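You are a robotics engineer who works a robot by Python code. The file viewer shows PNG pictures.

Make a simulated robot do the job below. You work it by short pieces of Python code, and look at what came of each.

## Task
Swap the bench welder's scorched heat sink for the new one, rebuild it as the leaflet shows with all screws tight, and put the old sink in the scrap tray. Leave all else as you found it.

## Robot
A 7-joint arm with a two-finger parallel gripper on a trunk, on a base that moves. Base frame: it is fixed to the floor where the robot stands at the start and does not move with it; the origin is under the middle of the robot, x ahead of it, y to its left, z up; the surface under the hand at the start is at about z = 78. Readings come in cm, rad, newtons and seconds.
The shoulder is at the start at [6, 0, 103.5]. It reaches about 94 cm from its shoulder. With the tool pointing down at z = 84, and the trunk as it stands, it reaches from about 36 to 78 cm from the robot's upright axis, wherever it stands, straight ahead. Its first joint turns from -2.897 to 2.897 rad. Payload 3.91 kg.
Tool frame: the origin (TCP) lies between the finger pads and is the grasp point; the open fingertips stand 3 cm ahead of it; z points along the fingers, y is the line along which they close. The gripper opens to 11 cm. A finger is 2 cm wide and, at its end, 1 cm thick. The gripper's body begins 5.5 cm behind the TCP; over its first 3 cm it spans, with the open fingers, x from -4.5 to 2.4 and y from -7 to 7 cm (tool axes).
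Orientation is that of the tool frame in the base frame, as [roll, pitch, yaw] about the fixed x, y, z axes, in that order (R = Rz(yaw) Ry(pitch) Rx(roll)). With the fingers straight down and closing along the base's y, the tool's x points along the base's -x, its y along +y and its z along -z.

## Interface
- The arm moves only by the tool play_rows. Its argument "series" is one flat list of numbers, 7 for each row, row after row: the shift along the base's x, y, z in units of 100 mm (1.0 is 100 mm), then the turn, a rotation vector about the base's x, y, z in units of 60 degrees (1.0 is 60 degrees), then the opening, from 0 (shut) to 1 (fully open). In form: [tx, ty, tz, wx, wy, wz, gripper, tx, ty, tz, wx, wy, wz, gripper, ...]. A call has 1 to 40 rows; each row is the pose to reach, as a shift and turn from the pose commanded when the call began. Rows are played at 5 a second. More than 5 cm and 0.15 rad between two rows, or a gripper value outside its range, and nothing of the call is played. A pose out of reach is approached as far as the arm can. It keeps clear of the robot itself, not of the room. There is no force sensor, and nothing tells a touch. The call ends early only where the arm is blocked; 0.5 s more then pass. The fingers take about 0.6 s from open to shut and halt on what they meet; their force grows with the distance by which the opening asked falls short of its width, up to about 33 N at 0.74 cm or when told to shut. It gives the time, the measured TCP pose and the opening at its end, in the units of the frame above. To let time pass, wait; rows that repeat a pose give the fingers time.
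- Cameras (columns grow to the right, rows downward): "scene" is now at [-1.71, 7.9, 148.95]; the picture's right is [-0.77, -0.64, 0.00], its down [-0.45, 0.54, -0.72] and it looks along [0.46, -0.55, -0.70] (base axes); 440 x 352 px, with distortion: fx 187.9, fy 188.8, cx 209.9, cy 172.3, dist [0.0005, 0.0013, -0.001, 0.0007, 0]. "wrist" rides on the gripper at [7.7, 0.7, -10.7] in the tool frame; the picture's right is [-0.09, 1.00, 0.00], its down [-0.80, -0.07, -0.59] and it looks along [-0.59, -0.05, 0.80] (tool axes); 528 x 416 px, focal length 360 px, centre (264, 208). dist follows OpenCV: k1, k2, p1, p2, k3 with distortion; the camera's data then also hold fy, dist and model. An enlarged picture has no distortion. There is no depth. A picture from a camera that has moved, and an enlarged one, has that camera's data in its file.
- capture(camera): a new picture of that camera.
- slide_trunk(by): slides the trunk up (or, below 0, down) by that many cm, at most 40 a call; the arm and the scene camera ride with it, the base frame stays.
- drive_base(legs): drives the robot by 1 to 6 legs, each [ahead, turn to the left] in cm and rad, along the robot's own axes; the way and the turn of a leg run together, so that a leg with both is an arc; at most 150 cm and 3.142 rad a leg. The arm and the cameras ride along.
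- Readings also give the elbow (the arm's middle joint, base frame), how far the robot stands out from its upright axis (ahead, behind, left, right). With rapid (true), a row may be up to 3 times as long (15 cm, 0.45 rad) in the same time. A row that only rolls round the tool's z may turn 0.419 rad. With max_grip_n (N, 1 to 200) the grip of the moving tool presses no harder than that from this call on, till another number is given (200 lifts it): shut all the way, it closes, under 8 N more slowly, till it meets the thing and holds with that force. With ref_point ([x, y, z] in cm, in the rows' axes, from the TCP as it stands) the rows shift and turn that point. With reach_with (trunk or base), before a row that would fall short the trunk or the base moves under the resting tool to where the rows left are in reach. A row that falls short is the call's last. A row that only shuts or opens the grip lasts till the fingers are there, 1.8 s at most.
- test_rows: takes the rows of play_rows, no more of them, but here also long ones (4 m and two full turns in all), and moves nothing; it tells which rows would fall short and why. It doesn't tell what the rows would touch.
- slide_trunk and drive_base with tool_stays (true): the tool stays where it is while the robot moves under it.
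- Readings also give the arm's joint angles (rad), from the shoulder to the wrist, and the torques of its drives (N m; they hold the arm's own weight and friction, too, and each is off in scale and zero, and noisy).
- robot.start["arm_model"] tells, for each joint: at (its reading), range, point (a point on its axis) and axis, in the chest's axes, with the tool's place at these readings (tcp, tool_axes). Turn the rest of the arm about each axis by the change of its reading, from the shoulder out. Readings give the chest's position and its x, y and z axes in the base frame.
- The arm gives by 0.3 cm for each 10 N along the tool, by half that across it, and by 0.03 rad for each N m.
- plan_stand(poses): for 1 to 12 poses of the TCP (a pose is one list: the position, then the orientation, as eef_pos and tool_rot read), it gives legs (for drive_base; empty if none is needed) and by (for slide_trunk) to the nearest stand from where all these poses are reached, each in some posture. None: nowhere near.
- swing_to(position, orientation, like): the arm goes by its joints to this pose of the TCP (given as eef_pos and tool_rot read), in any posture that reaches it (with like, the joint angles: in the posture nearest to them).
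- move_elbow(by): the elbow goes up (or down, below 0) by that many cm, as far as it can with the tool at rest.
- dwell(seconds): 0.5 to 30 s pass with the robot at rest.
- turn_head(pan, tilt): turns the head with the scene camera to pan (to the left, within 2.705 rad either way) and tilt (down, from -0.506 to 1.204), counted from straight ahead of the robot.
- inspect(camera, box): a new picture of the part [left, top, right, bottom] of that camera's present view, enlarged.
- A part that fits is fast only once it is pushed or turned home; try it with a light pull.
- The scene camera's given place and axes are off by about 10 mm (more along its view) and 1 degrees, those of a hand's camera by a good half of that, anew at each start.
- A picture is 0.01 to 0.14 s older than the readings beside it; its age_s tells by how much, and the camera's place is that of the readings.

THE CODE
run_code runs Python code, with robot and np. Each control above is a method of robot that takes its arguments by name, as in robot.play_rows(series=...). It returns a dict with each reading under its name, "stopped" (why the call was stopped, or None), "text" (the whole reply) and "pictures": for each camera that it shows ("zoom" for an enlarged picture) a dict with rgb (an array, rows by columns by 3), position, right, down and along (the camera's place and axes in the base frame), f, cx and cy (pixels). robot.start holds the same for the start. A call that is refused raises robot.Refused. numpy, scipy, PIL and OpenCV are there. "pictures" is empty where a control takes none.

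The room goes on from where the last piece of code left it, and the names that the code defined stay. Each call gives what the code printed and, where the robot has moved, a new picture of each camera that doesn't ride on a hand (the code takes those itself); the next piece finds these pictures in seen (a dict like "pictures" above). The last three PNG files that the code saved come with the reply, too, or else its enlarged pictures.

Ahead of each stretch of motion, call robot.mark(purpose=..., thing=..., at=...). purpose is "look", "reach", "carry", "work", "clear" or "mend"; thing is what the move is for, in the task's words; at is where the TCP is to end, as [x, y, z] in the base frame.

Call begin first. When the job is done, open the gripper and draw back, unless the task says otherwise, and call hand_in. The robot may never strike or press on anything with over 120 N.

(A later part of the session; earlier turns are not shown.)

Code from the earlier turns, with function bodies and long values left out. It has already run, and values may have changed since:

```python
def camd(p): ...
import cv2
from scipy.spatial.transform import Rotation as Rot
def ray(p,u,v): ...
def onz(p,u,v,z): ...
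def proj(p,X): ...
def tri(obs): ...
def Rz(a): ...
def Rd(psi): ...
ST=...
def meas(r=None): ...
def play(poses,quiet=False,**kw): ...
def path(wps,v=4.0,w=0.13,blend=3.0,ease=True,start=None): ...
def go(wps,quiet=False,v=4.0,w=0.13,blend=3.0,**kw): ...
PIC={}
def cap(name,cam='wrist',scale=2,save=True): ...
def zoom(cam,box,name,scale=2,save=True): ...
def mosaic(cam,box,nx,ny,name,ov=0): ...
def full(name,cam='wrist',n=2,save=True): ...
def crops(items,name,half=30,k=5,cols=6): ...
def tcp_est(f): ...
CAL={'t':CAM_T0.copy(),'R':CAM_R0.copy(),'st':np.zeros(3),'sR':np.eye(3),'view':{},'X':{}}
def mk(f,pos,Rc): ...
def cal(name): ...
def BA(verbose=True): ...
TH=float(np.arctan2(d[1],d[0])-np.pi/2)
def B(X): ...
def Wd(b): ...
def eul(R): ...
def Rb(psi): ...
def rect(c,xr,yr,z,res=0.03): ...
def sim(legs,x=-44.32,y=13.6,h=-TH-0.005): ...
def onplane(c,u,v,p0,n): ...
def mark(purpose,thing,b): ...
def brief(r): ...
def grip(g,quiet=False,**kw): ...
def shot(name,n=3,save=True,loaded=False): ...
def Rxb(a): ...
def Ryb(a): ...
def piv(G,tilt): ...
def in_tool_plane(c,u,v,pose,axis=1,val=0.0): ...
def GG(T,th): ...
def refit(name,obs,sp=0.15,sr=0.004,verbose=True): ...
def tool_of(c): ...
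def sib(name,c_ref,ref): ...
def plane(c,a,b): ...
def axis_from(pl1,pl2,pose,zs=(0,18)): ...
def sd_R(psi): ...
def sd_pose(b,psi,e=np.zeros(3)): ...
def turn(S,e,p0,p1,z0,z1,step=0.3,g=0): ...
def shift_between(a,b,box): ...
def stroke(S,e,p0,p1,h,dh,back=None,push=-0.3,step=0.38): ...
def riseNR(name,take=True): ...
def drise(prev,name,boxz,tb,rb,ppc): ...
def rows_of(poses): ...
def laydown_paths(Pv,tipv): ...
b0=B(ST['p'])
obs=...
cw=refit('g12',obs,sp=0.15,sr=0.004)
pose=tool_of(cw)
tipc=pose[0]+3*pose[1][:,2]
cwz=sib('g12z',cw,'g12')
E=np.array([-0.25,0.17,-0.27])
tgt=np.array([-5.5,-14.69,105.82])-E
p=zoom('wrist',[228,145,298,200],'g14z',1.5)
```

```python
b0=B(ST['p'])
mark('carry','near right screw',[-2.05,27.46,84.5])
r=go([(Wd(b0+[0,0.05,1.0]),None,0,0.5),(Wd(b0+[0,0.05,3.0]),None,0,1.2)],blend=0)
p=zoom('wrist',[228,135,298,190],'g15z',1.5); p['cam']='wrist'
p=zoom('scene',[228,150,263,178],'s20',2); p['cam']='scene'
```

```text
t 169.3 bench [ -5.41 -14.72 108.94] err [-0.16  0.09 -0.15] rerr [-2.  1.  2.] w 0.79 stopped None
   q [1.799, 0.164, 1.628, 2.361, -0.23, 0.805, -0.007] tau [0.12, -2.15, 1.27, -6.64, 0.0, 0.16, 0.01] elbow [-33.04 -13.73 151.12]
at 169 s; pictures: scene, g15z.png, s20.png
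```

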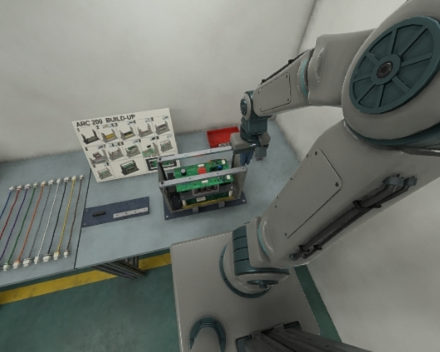

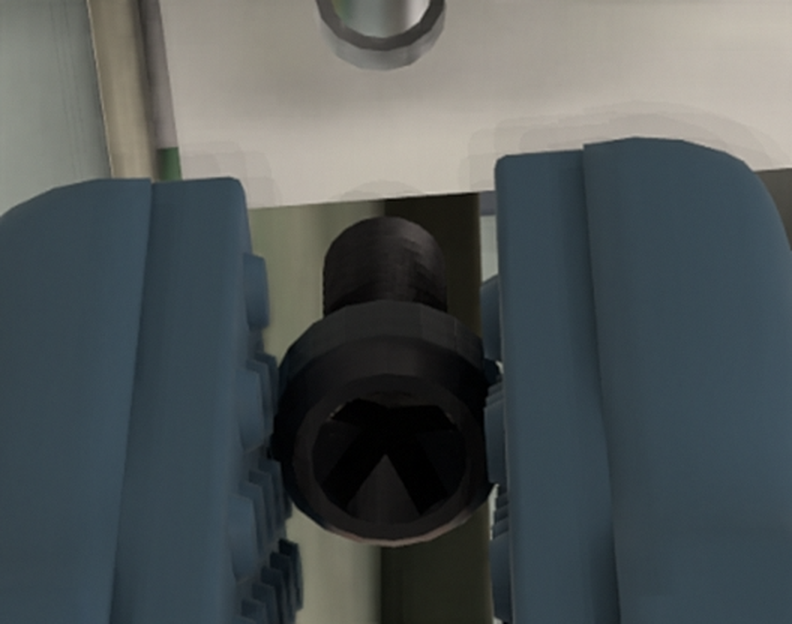

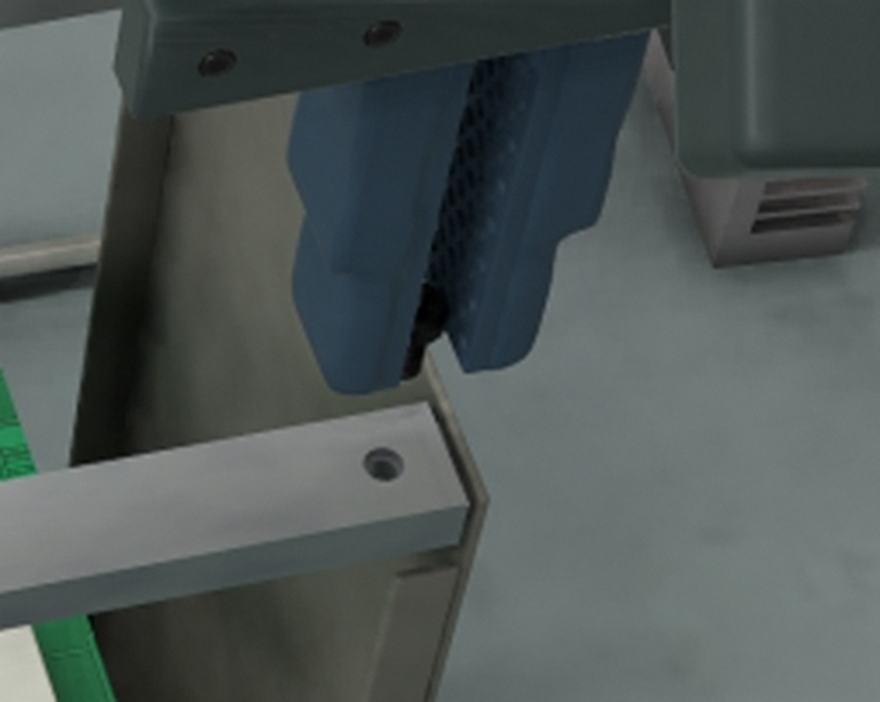

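```python
def cam_tool(name): return mk(PIC[name],CAL['t'],CAL['R'])
ct=cam_tool('g15z'); print('head top',onz(ct,388/1.5,462/1.5,2.43),'tip',onz(ct,385/1.5,271/1.5,3.85))
r=go([(Wd([-5,-10,111.5]),None,0),(Wd([-2.5,27.4,111]),None,0),(Wd([-1.9,27.35,84.9]),None,0,3.5)],blend=5)
q=shot('h1',n=3)
p=zoom('wrist',[228,125,298,180],'h1z',1.5); p['cam']='wrist'
```

```text
head top [ 0.02 -0.01  2.43] tip [ 0.04 -0.02  3.85]
t 173.7 bench [-1.87 27.63 84.63] err [ 0.03  0.28 -0.27] rerr [-2.  1.  2.] w 0.79 stopped None
   q [1.707, -1.091, 2.293, 1.894, 1.208, 0.794, -0.124] tau [-0.04, 19.49, -6.41, -3.06, -0.14, 0.1, 0.01] elbow [-28.06  27.15 128.9 ]
at 174 s; pictures: scene, h1.png, h1z.png
```

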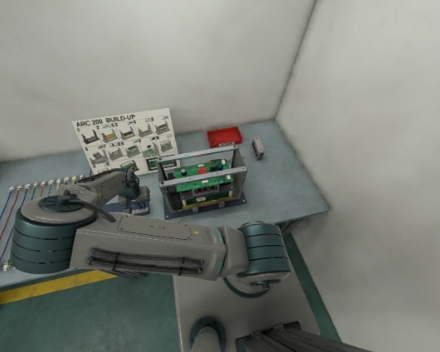

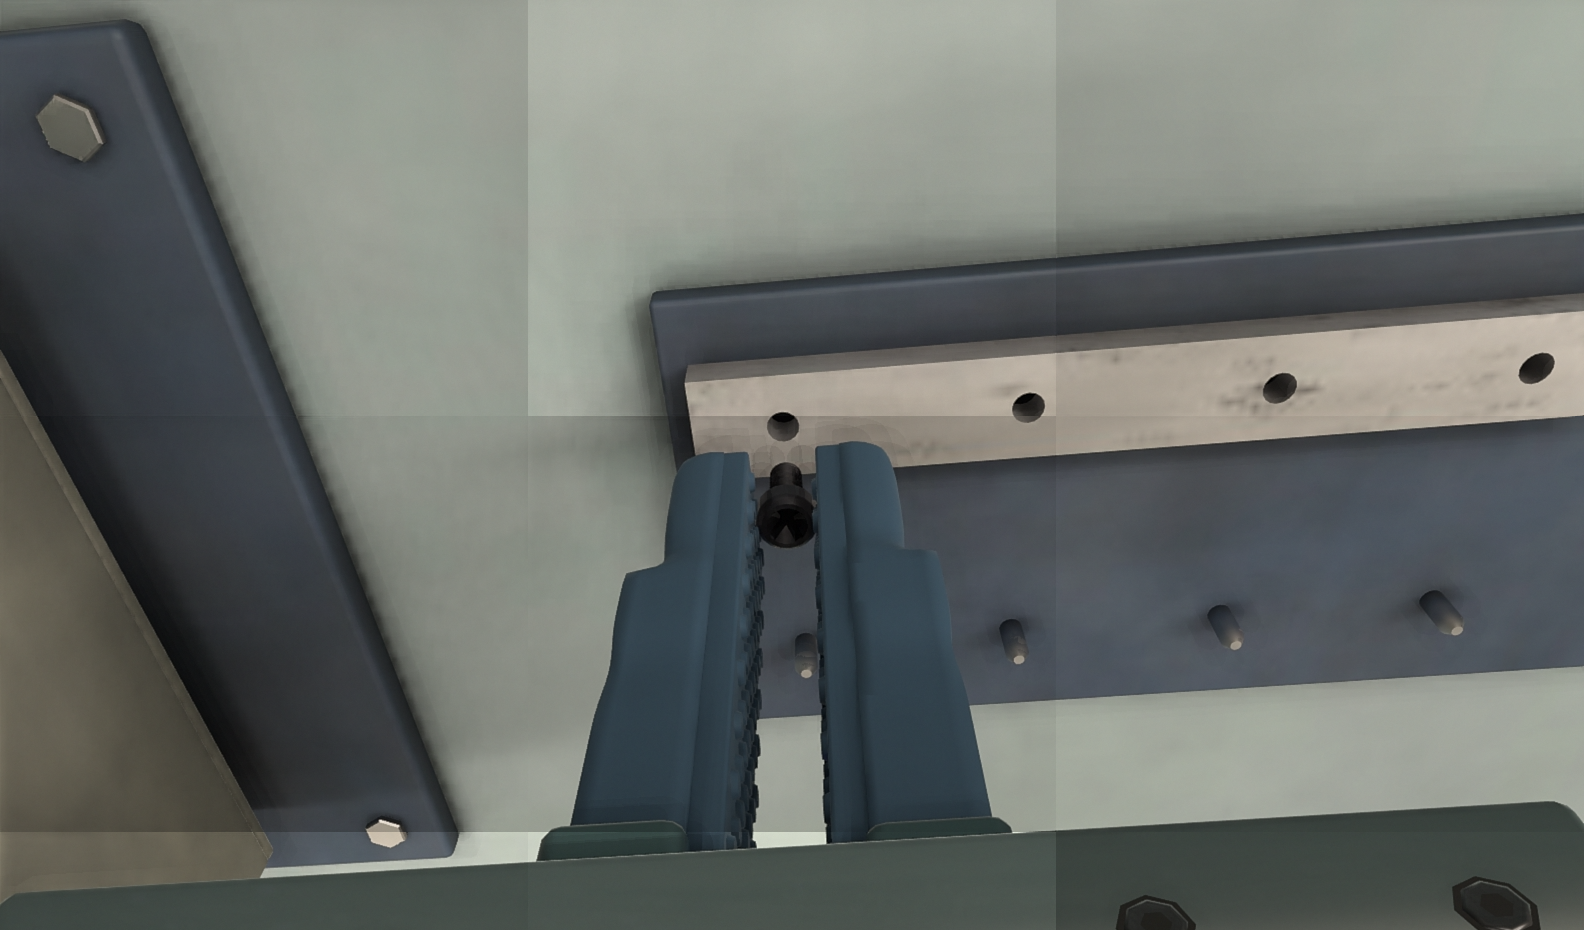

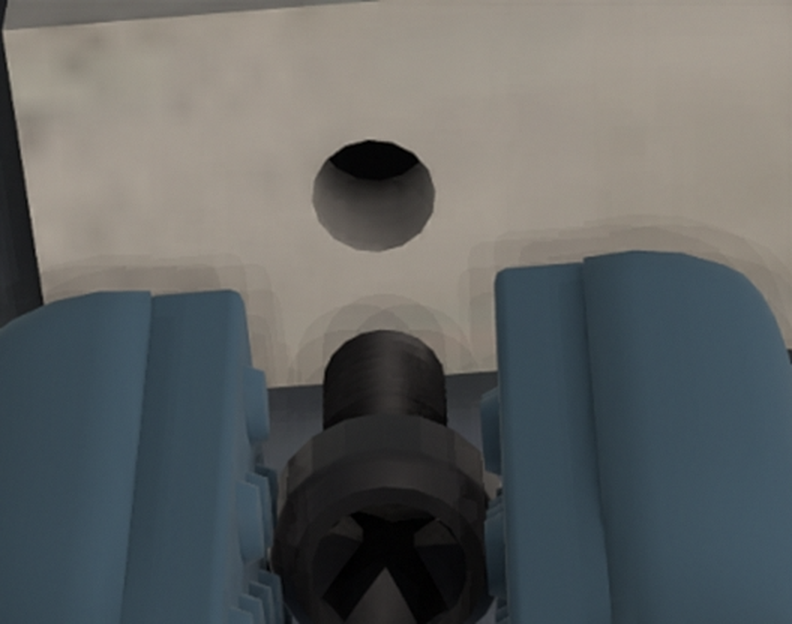

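```python
def dark_center(name,u,v,rad,thr=None):
    im=PIC[name]['rgb'].astype(float).mean(2); u0,v0=int(u)-rad,int(v)-rad; a=im[v0:v0+2*rad,u0:u0+2*rad]
    bg=np.percentile(a,85); m=(a<(thr or 0.78)*bg).astype(np.uint8); cs,_=cv2.findContours(m,cv2.RETR_EXTERNAL,cv2.CHAIN_APPROX_NONE); c=max(cs,key=cv2.contourArea)
    (x,y),ax,an=cv2.fitEllipse(c); return (x+u0+0.5,y+v0+0.5),ax
def row_in_tool(name,uvs,spacing):
    """points on a level row with known spacing -> tool frame"""
    ct=cam_tool(name); Rt=tcp_est(PIC[name])[1]; up=Rt.T@np.array([0,0,1.]); P=[]
    for u,v in uvs:
        o,d=ray(ct,u,v); P.append(d/(-(d@up)))
    P=np.array(P); k=spacing*(len(uvs)-1)/np.linalg.norm(P[-1]-P[0]); return ct['position']+k*P
uvs=[dark_center('h1',u,v,26,0.85)[0] for u,v in [(783,426),(1028,407),(1279,388),(1536,368)]]; print(np.round(uvs,1))
Pt=row_in_tool('h1',uvs,4.0); np.set_printoptions(precision=3); print(Pt,np.diff(Pt,axis=0))
cw=refit('h1',[('boltNL',69,129),('boltFL',386,834)],sp=0.1,sr=0.003); pose=tool_of(cw); print('tool',B(pose[0]),[B(pose[0]+pose[1]@p) for p in Pt])
ct=cam_tool('h1z'); print('hole',onz(ct,374/1.5,195/1.5,Pt[0,2]),'tip',onz(ct,385/1.5,385/1.5,3.85)); np.set_printoptions(precision=2)
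```

```text
[[ 784.   433.7]
 [1028.3  416.9]
 [1279.4  388.5]
 [1536.6  368.5]]
[[-0.136 -0.076  5.616]
 [-0.176  3.925  5.615]
 [-0.021  7.919  5.614]
 [-0.022 11.924  5.612]] [[-0.04   4.001 -0.001]
 [ 0.155  3.993 -0.001]
 [-0.001  4.005 -0.001]]
h1 refit [-0.06 -0.01 -0.02] [0.4 2.3 1.2] res [0.1 0.2]
tool [-2.012 27.497 84.712] [array([-1.897, 27.418, 79.095]), array([-1.867, 31.419, 79.094]), array([-2.032, 35.412, 79.093]), array([-2.041, 39.417, 79.092])]
hole [-0.004 -0.08   5.616] tip [ 0.033 -0.023  3.85 ]
at 174 s; pictures: none, as the robot has not moved
```

```python
b0=B(ST['p'])
r=go([(Wd(b0+[0.037,-0.057,-1.55]),None,0,0.6)])
p=zoom('wrist',[228,135,298,190],'h2z',1.5); p['cam']='wrist'
q=shot('h2',n=3,save=False)
p=zoom('wrist',[320,110,528,170],'h2y',2); p['cam']='wrist'
```

```text
t 174.7 bench [-2.05 27.42 83.21] err [-0.19  0.13 -0.14] rerr [-2.  1.  2.] w 0.79 stopped None
   q [1.723, -1.117, 2.318, 1.887, 1.237, 0.775, -0.143] tau [0.52, 19.51, -6.08, -2.21, 0.02, -0.02, -0.06] elbow [-27.31  27.22 127.93]
at 175 s; pictures: scene, h2z.png, h2y.png
```

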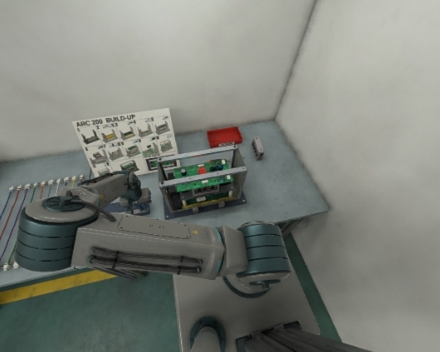

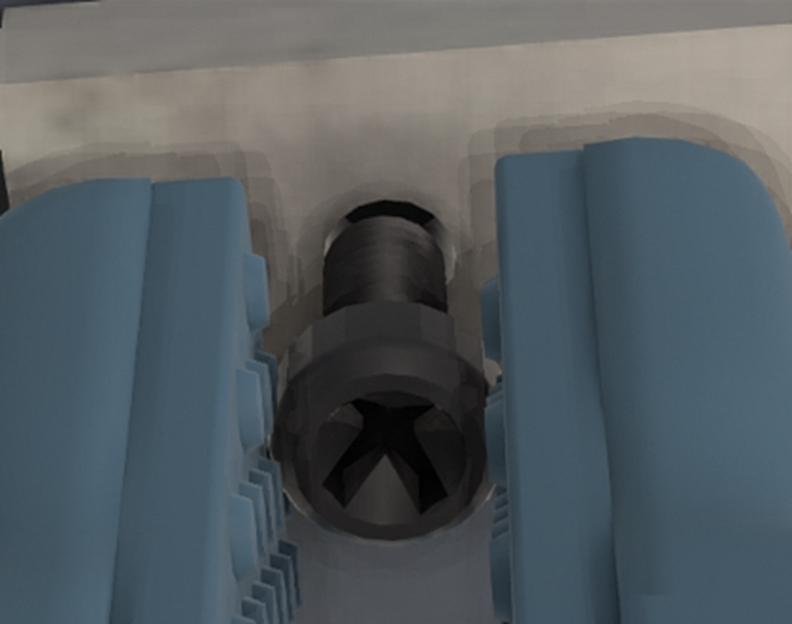

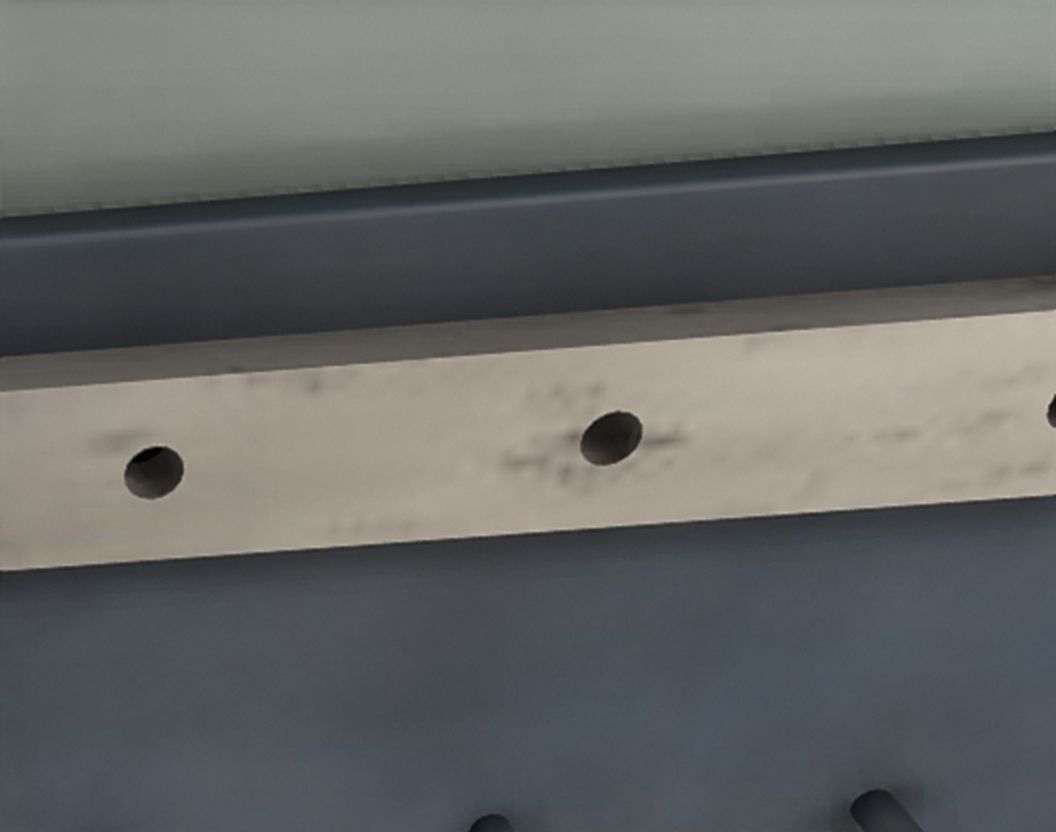

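```python
Pt=row_in_tool('h2',[((154/2-PIC['h2y']['cx'])/PIC['h2y']['f']*PIC['h2']['f']+PIC['h2']['cx'],(472/2-PIC['h2y']['cy'])/PIC['h2y']['f']*PIC['h2']['f']+PIC['h2']['cy']),((611/2-PIC['h2y']['cx'])/PIC['h2y']['f']*PIC['h2']['f']+PIC['h2']['cx'],(438/2-PIC['h2y']['cy'])/PIC['h2y']['f']*PIC['h2']['f']+PIC['h2']['cy'])],4.0)
np.set_printoptions(precision=3); print(Pt,2*Pt[0]-Pt[1]); ct=cam_tool('h2z'); print(onz(ct,391/1.5,259/1.5,Pt[0,2])); np.set_printoptions(precision=2)
```

```text
[[-0.044  3.991  4.1  ]
 [-0.051  7.991  4.099]] [-0.037 -0.009  4.102]
[-0.049 -0.007  4.1  ]
at 175 s; pictures: none, as the robot has not moved
```

```python
obs=[('holeN2',1467,448),('boltNR',687,76),('clampR',1049,56),('clampL',1476,18),('brdNR',940,300),('nsT_NR',319,738),([-6.46,-15.69,102.6],716,444)]
cw=refit('g14',obs,sp=0.15,sr=0.004); pose=tool_of(cw); np.set_printoptions(precision=3); print(B(pose[0]))
for z in (102.6,103.0,103.42): print(z,pose[1].T@(Wd([-5.5,-14.69,z])-pose[0]))
cz=sib('g14z',cw,'g14'); print(B(onz(cz,387/1.5,343/1.5,103.42)),B(onz(cz,387/1.5,343/1.5,103.47)))
np.set_printoptions(precision=2)
```

```text
g14 refit [-0.1   0.09 -0.05] [1.9 0.1 0.7] res [1.2 1.5 0.3 0.9 2.8 0.1 1.7]
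[ -5.505 -14.736 105.873]
102.6 [-0.011  0.041  3.273]
103.0 [-0.01   0.042  2.873]
103.42 [-0.009  0.042  2.453]
[ -5.538 -14.744 103.42 ] [ -5.568 -14.741 103.47 ]
at 175 s; pictures: none, as the robot has not moved
```

```python
b0=B(ST['p'])
r=play([(Wd(b0+[0.055,0.01,z]),ST['R'],0) for z in (-0.05,-0.25,-0.45,-0.65,-0.82)])
p=zoom('wrist',[228,135,298,190],'h3z',1.5); p['cam']='wrist'
p=zoom('wrist',[320,110,528,170],'h3y',2); p['cam']='wrist'
```

```text
t 176.0 bench [-2.05 27.48 82.55] err [-0.24  0.18  0.02] rerr [-2.  1.  2.] w 0.79 stopped None
   q [1.73, -1.129, 2.328, 1.881, 1.251, 0.766, -0.152] tau [0.38, 17.5, -5.73, -2.43, -0.05, -0.07, 0.02] elbow [-27.12  27.7  127.64]
at 176 s; pictures: scene, h3z.png, h3y.png
```

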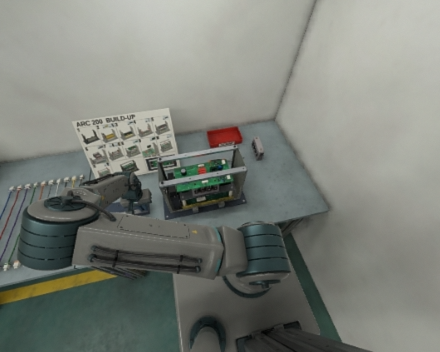

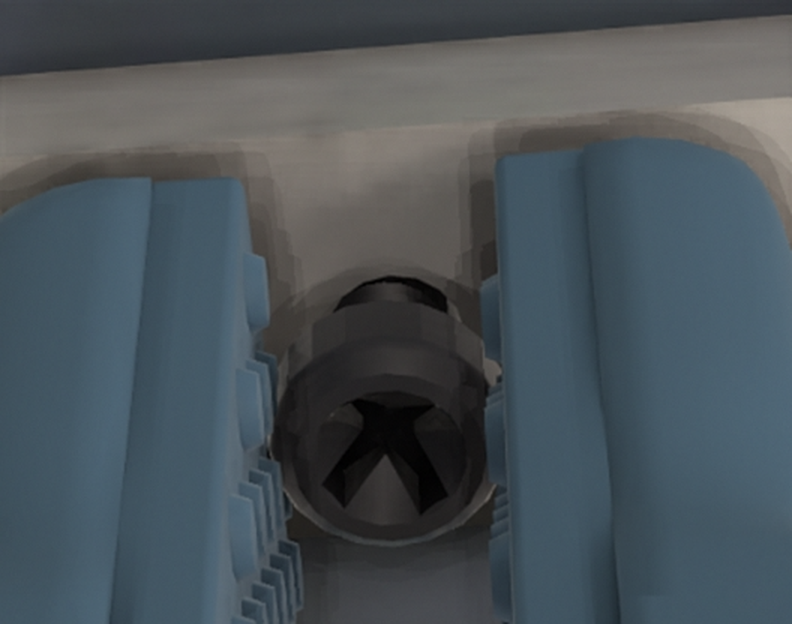

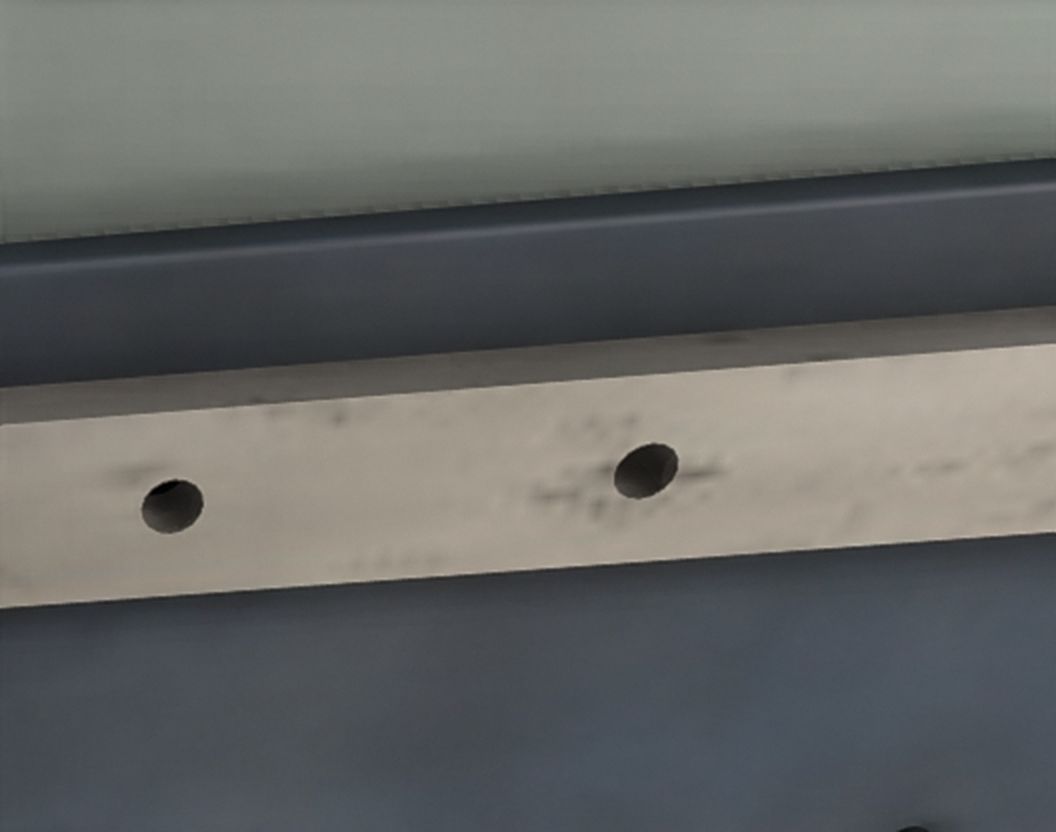

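```python
def row2(name,uvs,spacing,k=2,Rt=None):
    ct=cam_tool(name); Rt=meas()[1] if Rt is None else Rt; up=Rt.T@np.array([0,0,1.]); P=[]
    for u,v in uvs:
        o,d=ray(ct,u/k,v/k); P.append(d/(-(d@up)))
    P=np.array(P); kk=spacing*(len(uvs)-1)/np.linalg.norm(P[-1]-P[0]); return ct['position']+kk*P
np.set_printoptions(precision=3)
for nm,g in (('h2y',[(77,236),(305.5,219)]),('h3y',[(86,253),(323,235)])):
    uvs=[dark_center(nm,u,v,24,0.6)[0] for u,v in g]; Pt=row2(nm,uvs,4.0,k=1); print(np.round(uvs,2),2*Pt[0]-Pt[1])
np.set_printoptions(precision=2)
```

```text
[[ 77.17 236.22]
 [305.71 219.31]] [-0.043 -0.005  4.109]
[[ 86.3  253.16]
 [323.15 235.58]] [-0.024  0.021  3.438]
at 176 s; pictures: none, as the robot has not moved
```

```python
b0=B(ST['p'])
mark('clear','near right screw',b0+[0,0,2.5])
r=play([(Wd(b0+[0,0,-0.08]),ST['R'],0.06),(Wd(b0+[0,0,-0.05]),ST['R'],0.16),(Wd(b0+[0,0,0.3]),ST['R'],0.19),(Wd(b0+[0,0,1.3]),ST['R'],0.2),(Wd(b0+[0,0,2.2]),ST['R'],0.2)])
q=shot('h4',n=3,save=False); p=zoom('wrist',[228,115,298,170],'h4z',1.5); p['cam']='wrist'
ps=path([(Wd(b0+[0,0,27.5]),None,0.2),(Wd([-5.3,16,110]),None,0.2),(Wd([-5.28,14.55,107.6]),None,0.2,2)],blend=4)
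print(robot.test_rows(series=rows_of(ps))['text'])
```

```text
t 178.1 bench [-1.8  27.39 84.67] err [ 0.01  0.08 -0.06] rerr [-2.  1.  2.] w 2.21 stopped None
   q [1.709, -1.093, 2.292, 1.899, 1.215, 0.792, -0.133] tau [0.03, 19.51, -6.19, -2.6, -0.01, -0.03, -0.02] elbow [-28.1   27.25 128.98]
every row is in reach
at 178 s; pictures: scene, h4z.png
```

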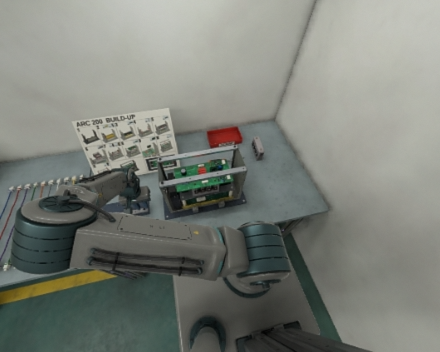

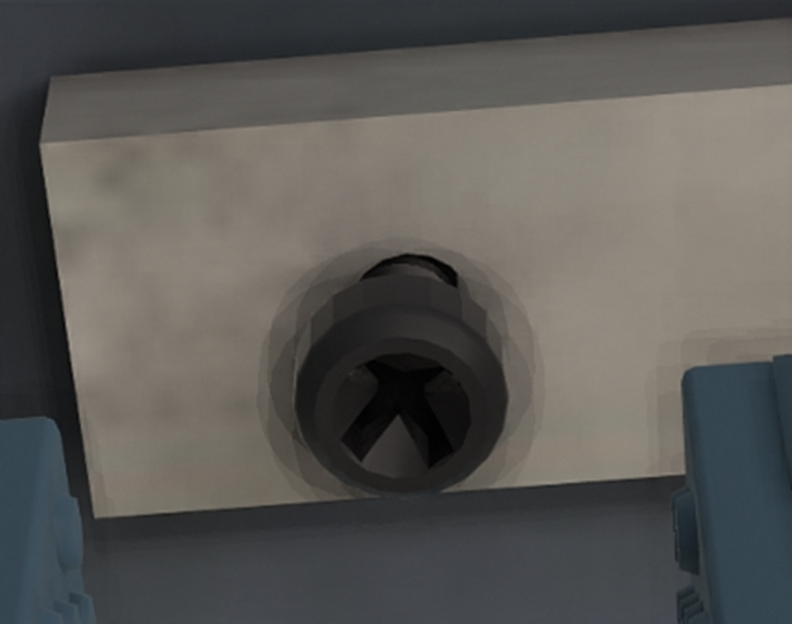

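```python
mark('reach','near left screw',[-5.28,14.55,107.6])
r=play(ps)
q=shot('g16',n=3); p=zoom('wrist',[228,125,298,180],'g16z',1.5); p['cam']='wrist'
```

```text
t 181.0 bench [ -5.5   14.67 107.44] err [-0.22  0.12 -0.16] rerr [-2.  1.  2.] w 2.21 stopped None
   q [1.374, -0.562, 1.723, 2.208, 0.693, 0.969, -0.065] tau [-0.24, 9.12, -4.56, -6.21, -0.01, 0.1, 0.02] elbow [-35.9   14.   145.49]
at 181 s; pictures: scene, g16.png, g16z.png
```

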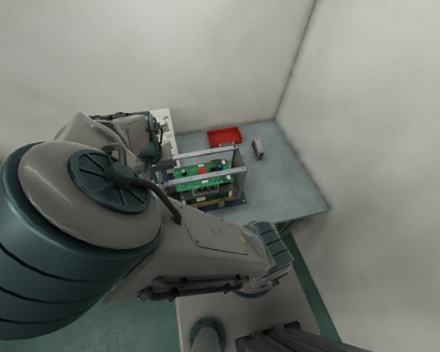

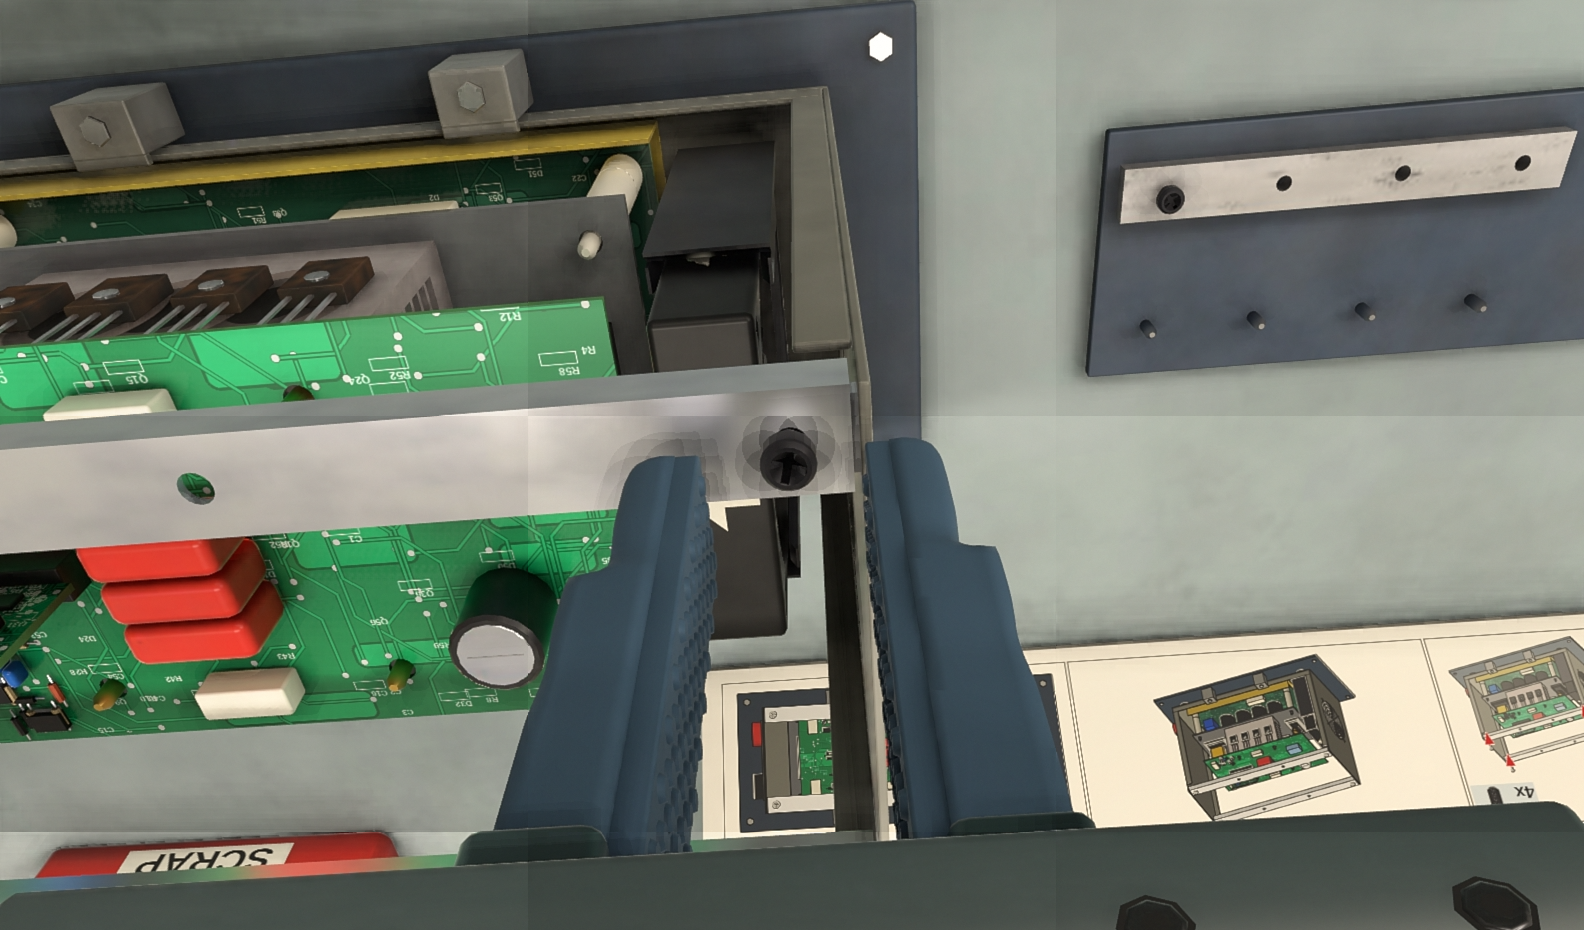

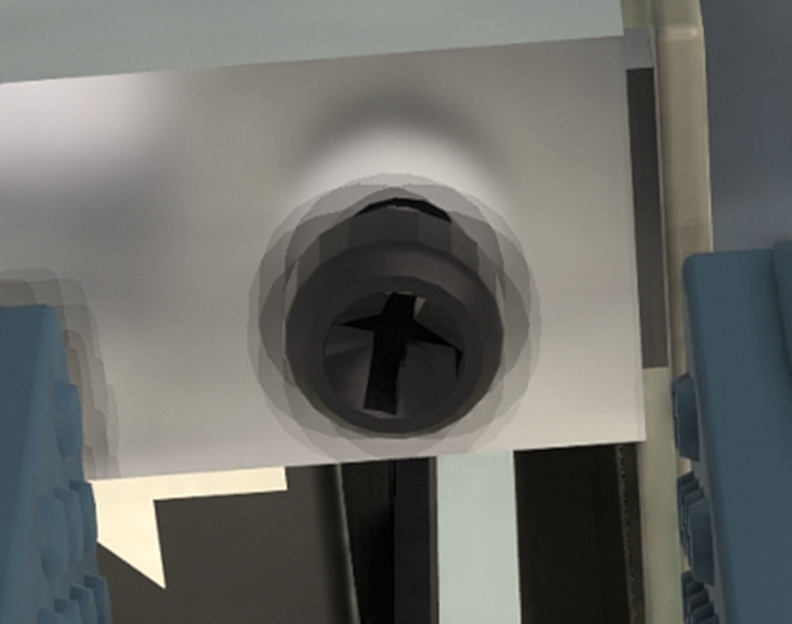

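```python
obs=[('holeN1',196,488),('boltNL',880,46),('clampR',94,131),('clampL',471,96),('brdNL',604,299),('cap',496,655),('h2',1284,183),('h4',1523,162)]
cw=refit('g16',obs,sp=0.15,sr=0.004); pose=tool_of(cw); tipc=B(pose[0]+3*pose[1][:,2]); E=tipc+[0,0,3]-B(ST['p']); print('fingertips',tipc,'E',E)
Sx=B(onz(sib('g16z',cw,'g16'),393/1.5,355/1.5,103.42)); print('screw',Sx)
tgt=np.array([-5.5,14.69,105.85])-E; print(tgt)
assert np.linalg.norm(E)<0.5
mark('reach','near left screw',tgt)
r=go([(Wd(tgt+[0,0,0.7]),None,0.18,1.0),(Wd(tgt),None,0.15,0.6)],blend=0.3)
r=grip(0,max_grip_n=15)
q=shot('g17',n=3,save=False); p=zoom('wrist',[228,135,298,190],'g17z',1.5); p['cam']='wrist'
b0=B(ST['p'])
mark('carry','near left screw',[-2.05,31.45,84.5])
if 0.6<r['gripper_width']<1.0:
    r=go([(Wd(b0+[0,0,1.0]),None,0,0.5),(Wd(b0+[0,0,3.0]),None,0,1.2)],blend=0)
    p=zoom('wrist',[228,135,298,190],'g18z',1.5); p['cam']='wrist'
```

```text
g16 refit [-0.06 -0.1  -0.08] [ 3.3 -0.8  2.6] res [1.7 0.8 0.4 2.2 2.9 0.8 0.9 1.3]
fingertips [ -5.43  14.56 104.4 ] E [-0.15  0.01 -0.2 ]
screw [ -5.53  14.57 103.42]
[ -5.35  14.68 106.05]
t 182.5 bench [ -5.56  14.74 105.8 ] err [-0.22  0.06 -0.25] rerr [-2. -1.  2.] w 1.66 stopped None
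   q [1.405, -0.579, 1.77, 2.225, 0.73, 0.934, -0.086] tau [-0.36, 9.61, -4.68, -5.87, -0.14, 0.19, 0.0] elbow [-35.47  14.83 145.03]
t 183.5 bench [ -5.57  14.7  105.86] err [-0.22  0.02 -0.19] rerr [-7.  0. -0.] w 0.78 stopped None
   q [1.401, -0.581, 1.768, 2.225, 0.726, 0.934, -0.082] tau [-1.37, 9.89, -3.31, -6.28, 0.57, 0.49, 0.0] elbow [-35.55  14.87 145.27]
t 185.0 bench [ -5.37  14.73 108.79] err [-0.02  0.05 -0.26] rerr [-3. -0.  2.] w 0.78 stopped None
   q [1.335, -0.552, 1.677, 2.189, 0.661, 1.002, -0.035] tau [0.55, 9.05, -4.03, -6.38, -0.06, 0.14, 0.0] elbow [-36.66  13.73 145.94]
at 185 s; pictures: scene, g17z.png, g18z.png
```

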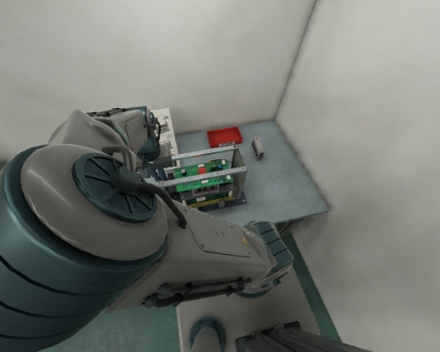

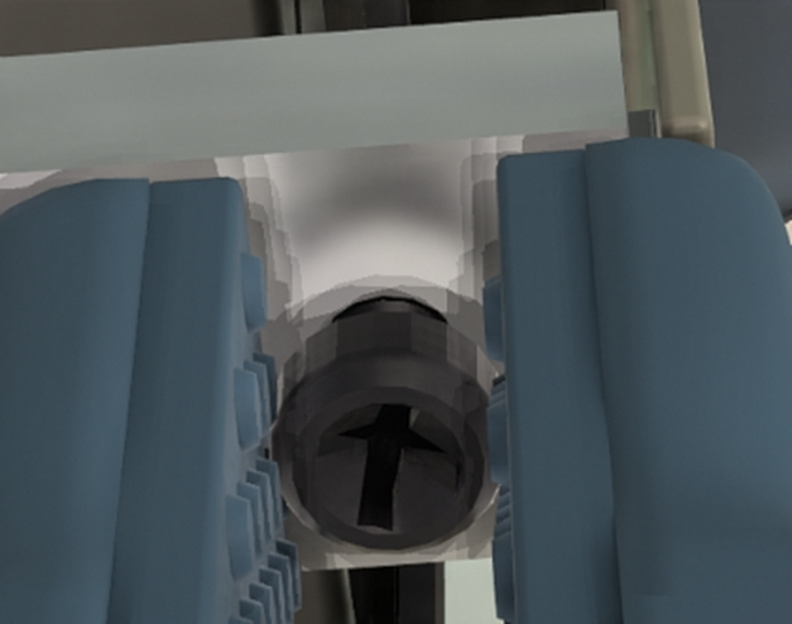

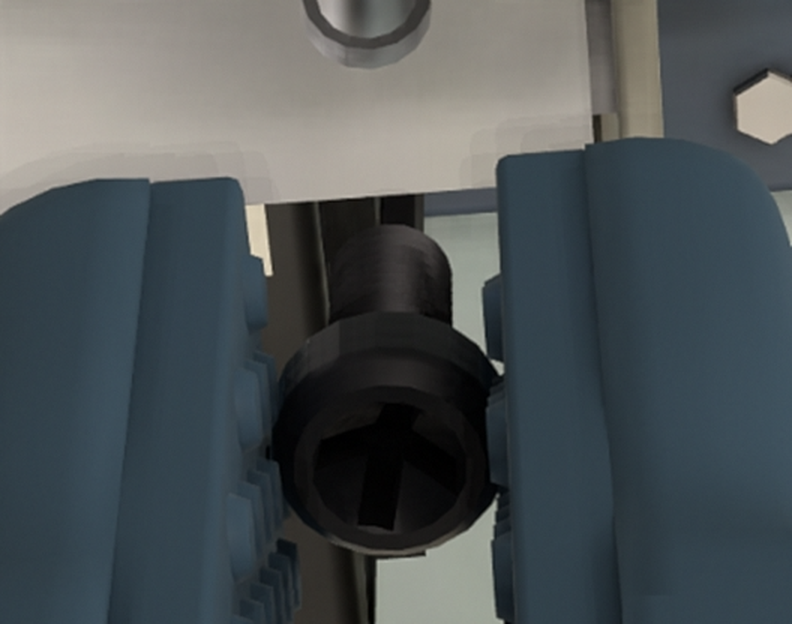

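```python
r=go([(Wd([-4.8,19,110.3]),None,0),(Wd([-2,31.2,108]),None,0),(Wd([-1.83,31.28,86]),None,0,3.8),(Wd([-1.83,31.28,83.45]),None,0,1.2)],blend=4)
p=zoom('wrist',[228,135,298,190],'h5z',1.5); p['cam']='wrist'
p=zoom('wrist',[320,110,528,170],'h5y',2); p['cam']='wrist'
np.set_printoptions(precision=3)
uvs=[dark_center('h5y',u,v,24,0.6)[0] for u,v in [(77,233),(303,216)]]; Pt=row2('h5y',uvs,4.0,k=1); H=2*Pt[0]-Pt[1]; print(uvs,H)
tip=onz(cam_tool('g18z'),391/1.5,279/1.5,3.85); print('tip',tip); np.set_printoptions(precision=2)
```

```text
t 188.2 bench [-2.03 31.28 83.35] err [-0.2  0.  -0.1] rerr [-4.  0. -0.] w 0.78 stopped None
   q [1.676, -1.162, 2.286, 1.785, 1.21, 0.834, -0.023] tau [0.25, 19.86, -6.51, -3.03, 0.01, 0.01, -0.04] elbow [-29.    28.54 126.41]
[(85.37016105651855, 238.77289009094238), (312.09779357910156, 221.88115882873535)] [-0.176  0.17   4.228]
tip [-0.002 -0.002  3.85 ]
at 188 s; pictures: scene, h5z.png, h5y.png
```

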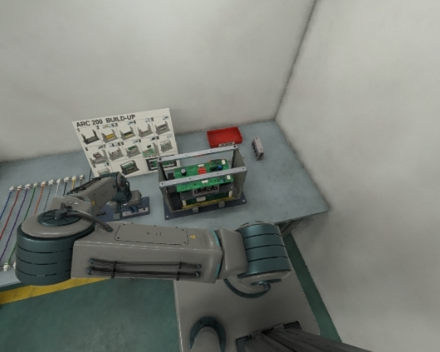

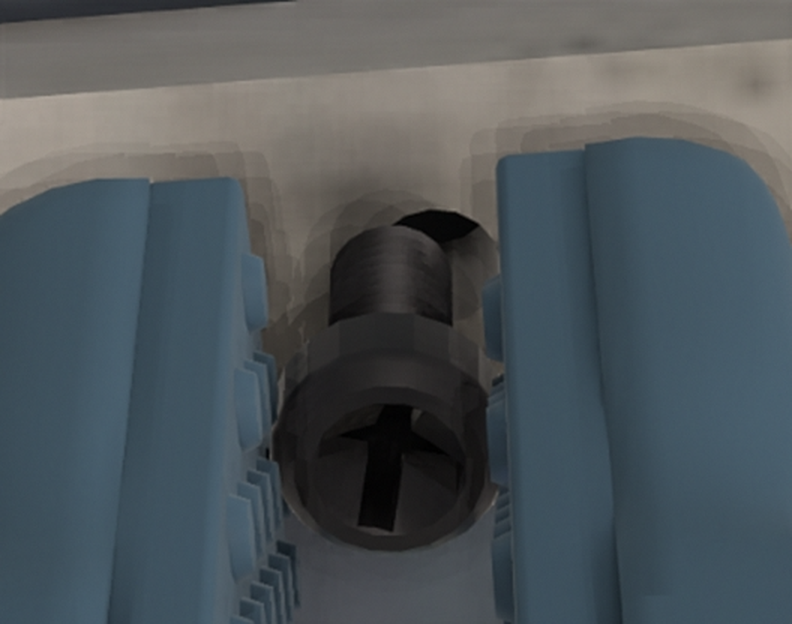

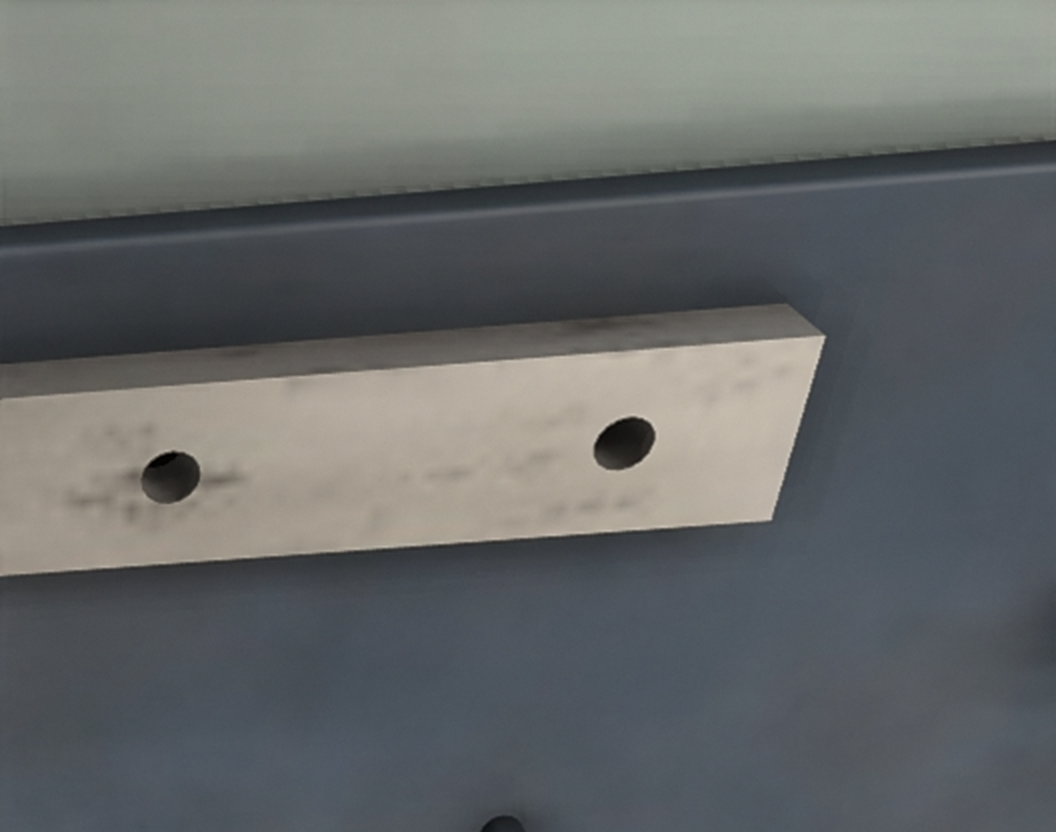

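```python
def holder_hole(nm,guess):
    p=zoom('wrist',[320,110,528,170],nm,2,save=False); p['cam']='wrist'
    uvs=[dark_center(nm,u,v,26,0.6)[0] for u,v in guess]; Pt=row2(nm,uvs,4.0,k=1); H=2*Pt[0]-Pt[1]; print('hole in tool',np.round(H,3)); return H
b0=B(ST['p'])
r=play([(Wd(b0+[0.16,0.17,z]),ST['R'],0) for z in (-0.05,-0.2)])
H=holder_hole('h6y',[(78,236),(307,219)])
d=np.array([-(H[0]+0.01),H[1],0])
if np.abs(d).max()<0.1:
    b0=B(ST['p']); dz=H[2]-3.85+0.55
    r=play([(Wd(b0+d+[0,0,-dz*f]),ST['R'],0) for f in (0.1,0.35,0.6,0.85,1.0)])
    H=holder_hole('h7y',[(86,253),(323,235)])
p=zoom('wrist',[228,135,298,190],'h5z',1.5); p['cam']='wrist'
```

```text
t 188.9 bench [-1.93 31.53 83.15] err [-0.26  0.08 -0.1 ] rerr [-4.  2.  2.] w 0.78 stopped None
   q [1.679, -1.169, 2.285, 1.773, 1.206, 0.838, -0.014] tau [0.52, 18.77, -6.05, -3.21, 0.11, -0.23, -0.06] elbow [-28.81  28.24 126.28]
hole in tool [ 0.01 -0.1   4.12]
at 189 s; pictures: scene, h5z.png
```

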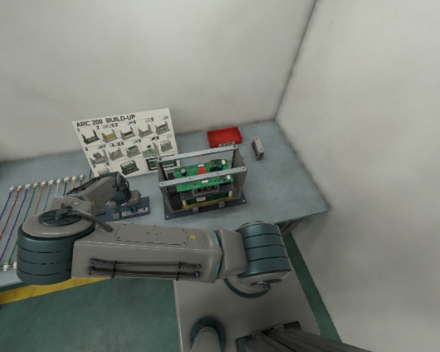

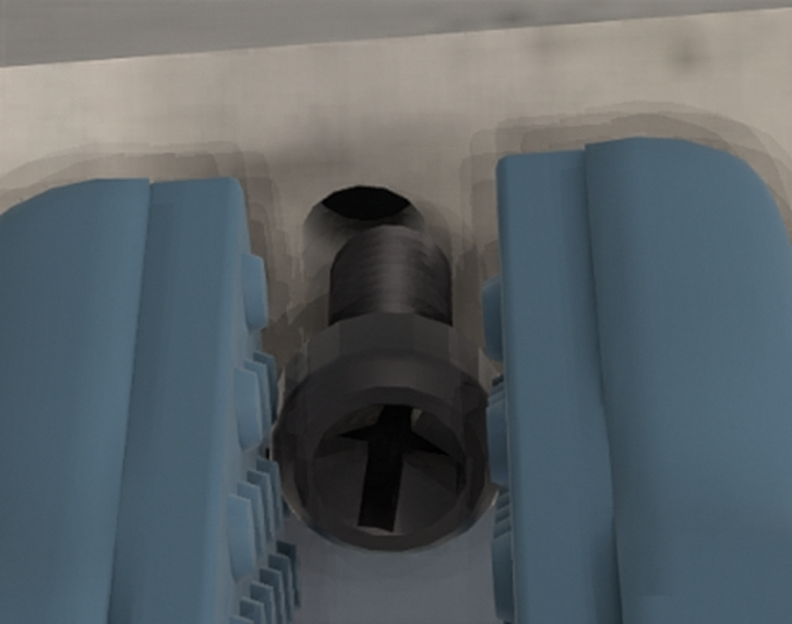

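```python
b0=B(ST['p'])
r=play([(Wd(b0+[-0.02,-0.1,z]),ST['R'],0) for z in (-0.05,-0.18)])
H=holder_hole('h6y',[(78,238),(309,221)])
d=np.array([-(H[0]+0.01),H[1],0])
if np.abs(d).max()<0.08:
    b0=B(ST['p']); dz=H[2]-3.85+0.55
    r=play([(Wd(b0+d+[0,0,-dz*f]),ST['R'],0) for f in (0.2,0.5,0.8,1.0)])
    H=holder_hole('h7y',[(86,253),(323,235)])
p=zoom('wrist',[228,135,298,190],'h5z',1.5); p['cam']='wrist'
```

```text
t 189.6 bench [-1.98 31.37 82.95] err [-0.29  0.02 -0.12] rerr [-4.  4.  2.] w 0.78 stopped None
   q [1.681, -1.171, 2.29, 1.777, 1.211, 0.836, -0.021] tau [1.3, 19.74, -7.03, -2.76, -0.03, -0.38, -0.05] elbow [-28.6   28.52 126.05]
hole in tool [-0.06  0.03  3.91]
t 190.8 bench [-1.89 31.43 82.38] err [-0.25  0.04 -0.08] rerr [-4.  4.  2.] w 0.78 stopped None
   q [1.696, -1.169, 2.311, 1.77, 1.201, 0.819, -0.017] tau [1.59, 18.85, -6.93, -2.44, -0.19, -0.96, 0.0] elbow [-28.19  28.41 125.87]
hole in tool [-0.03  0.04  3.45]
at 191 s; pictures: scene, h5z.png
```

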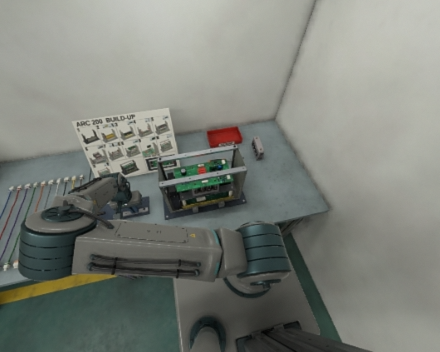

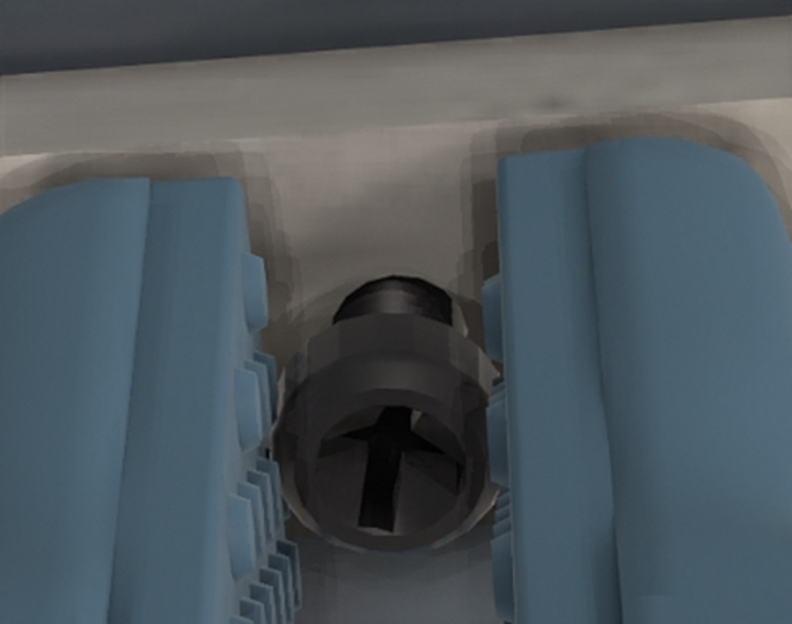

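```python
b0=B(ST['p'])
mark('clear','near left screw',b0+[0,0,2.5])
r=play([(Wd(b0+[-0.05,0,0.0]),ST['R'],0.06),(Wd(b0+[-0.05,0,0.05]),ST['R'],0.16),(Wd(b0+[0,0,0.4]),ST['R'],0.19),(Wd(b0+[0,0,1.3]),ST['R'],0.2),(Wd(b0+[0,0,2.2]),ST['R'],0.2)],quiet=True)
q=shot('h8',n=3,save=False); p=zoom('wrist',[150,100,350,200],'h8z',1.5); p['cam']='wrist'
mark('reach','near rail',[-5.3,0,104.4])
r=go([(Wd([-2,30,113.5]),None,0.34)],quiet=True)
tp,tR=Wd([-5.3,-0.1,113]),Rb(-np.pi/2)
r=robot.swing_to(position=[float(x) for x in tp],orientation=eul(tR),like=[-0.22,-0.05,0,2.25,0,0.95,1.8]); ST['last']=r; ST['p'],ST['R']=tp,tR; brief(r)
q=shot('r1',n=3)
```

```text
t 199.6 bench [ -5.21  -0.08 112.98] err [ 0.09  0.02 -0.02] rerr [ 1.  3. -5.] w 3.7 stopped None
   q [-0.138, -0.077, 0.079, 2.299, 0.01, 0.92, 1.785] tau [0.36, -7.35, 0.17, -7.47, 0.02, 0.13, -0.01] elbow [-34.86  -6.75 151.65]
at 200 s; pictures: scene, h8z.png, r1.png
```

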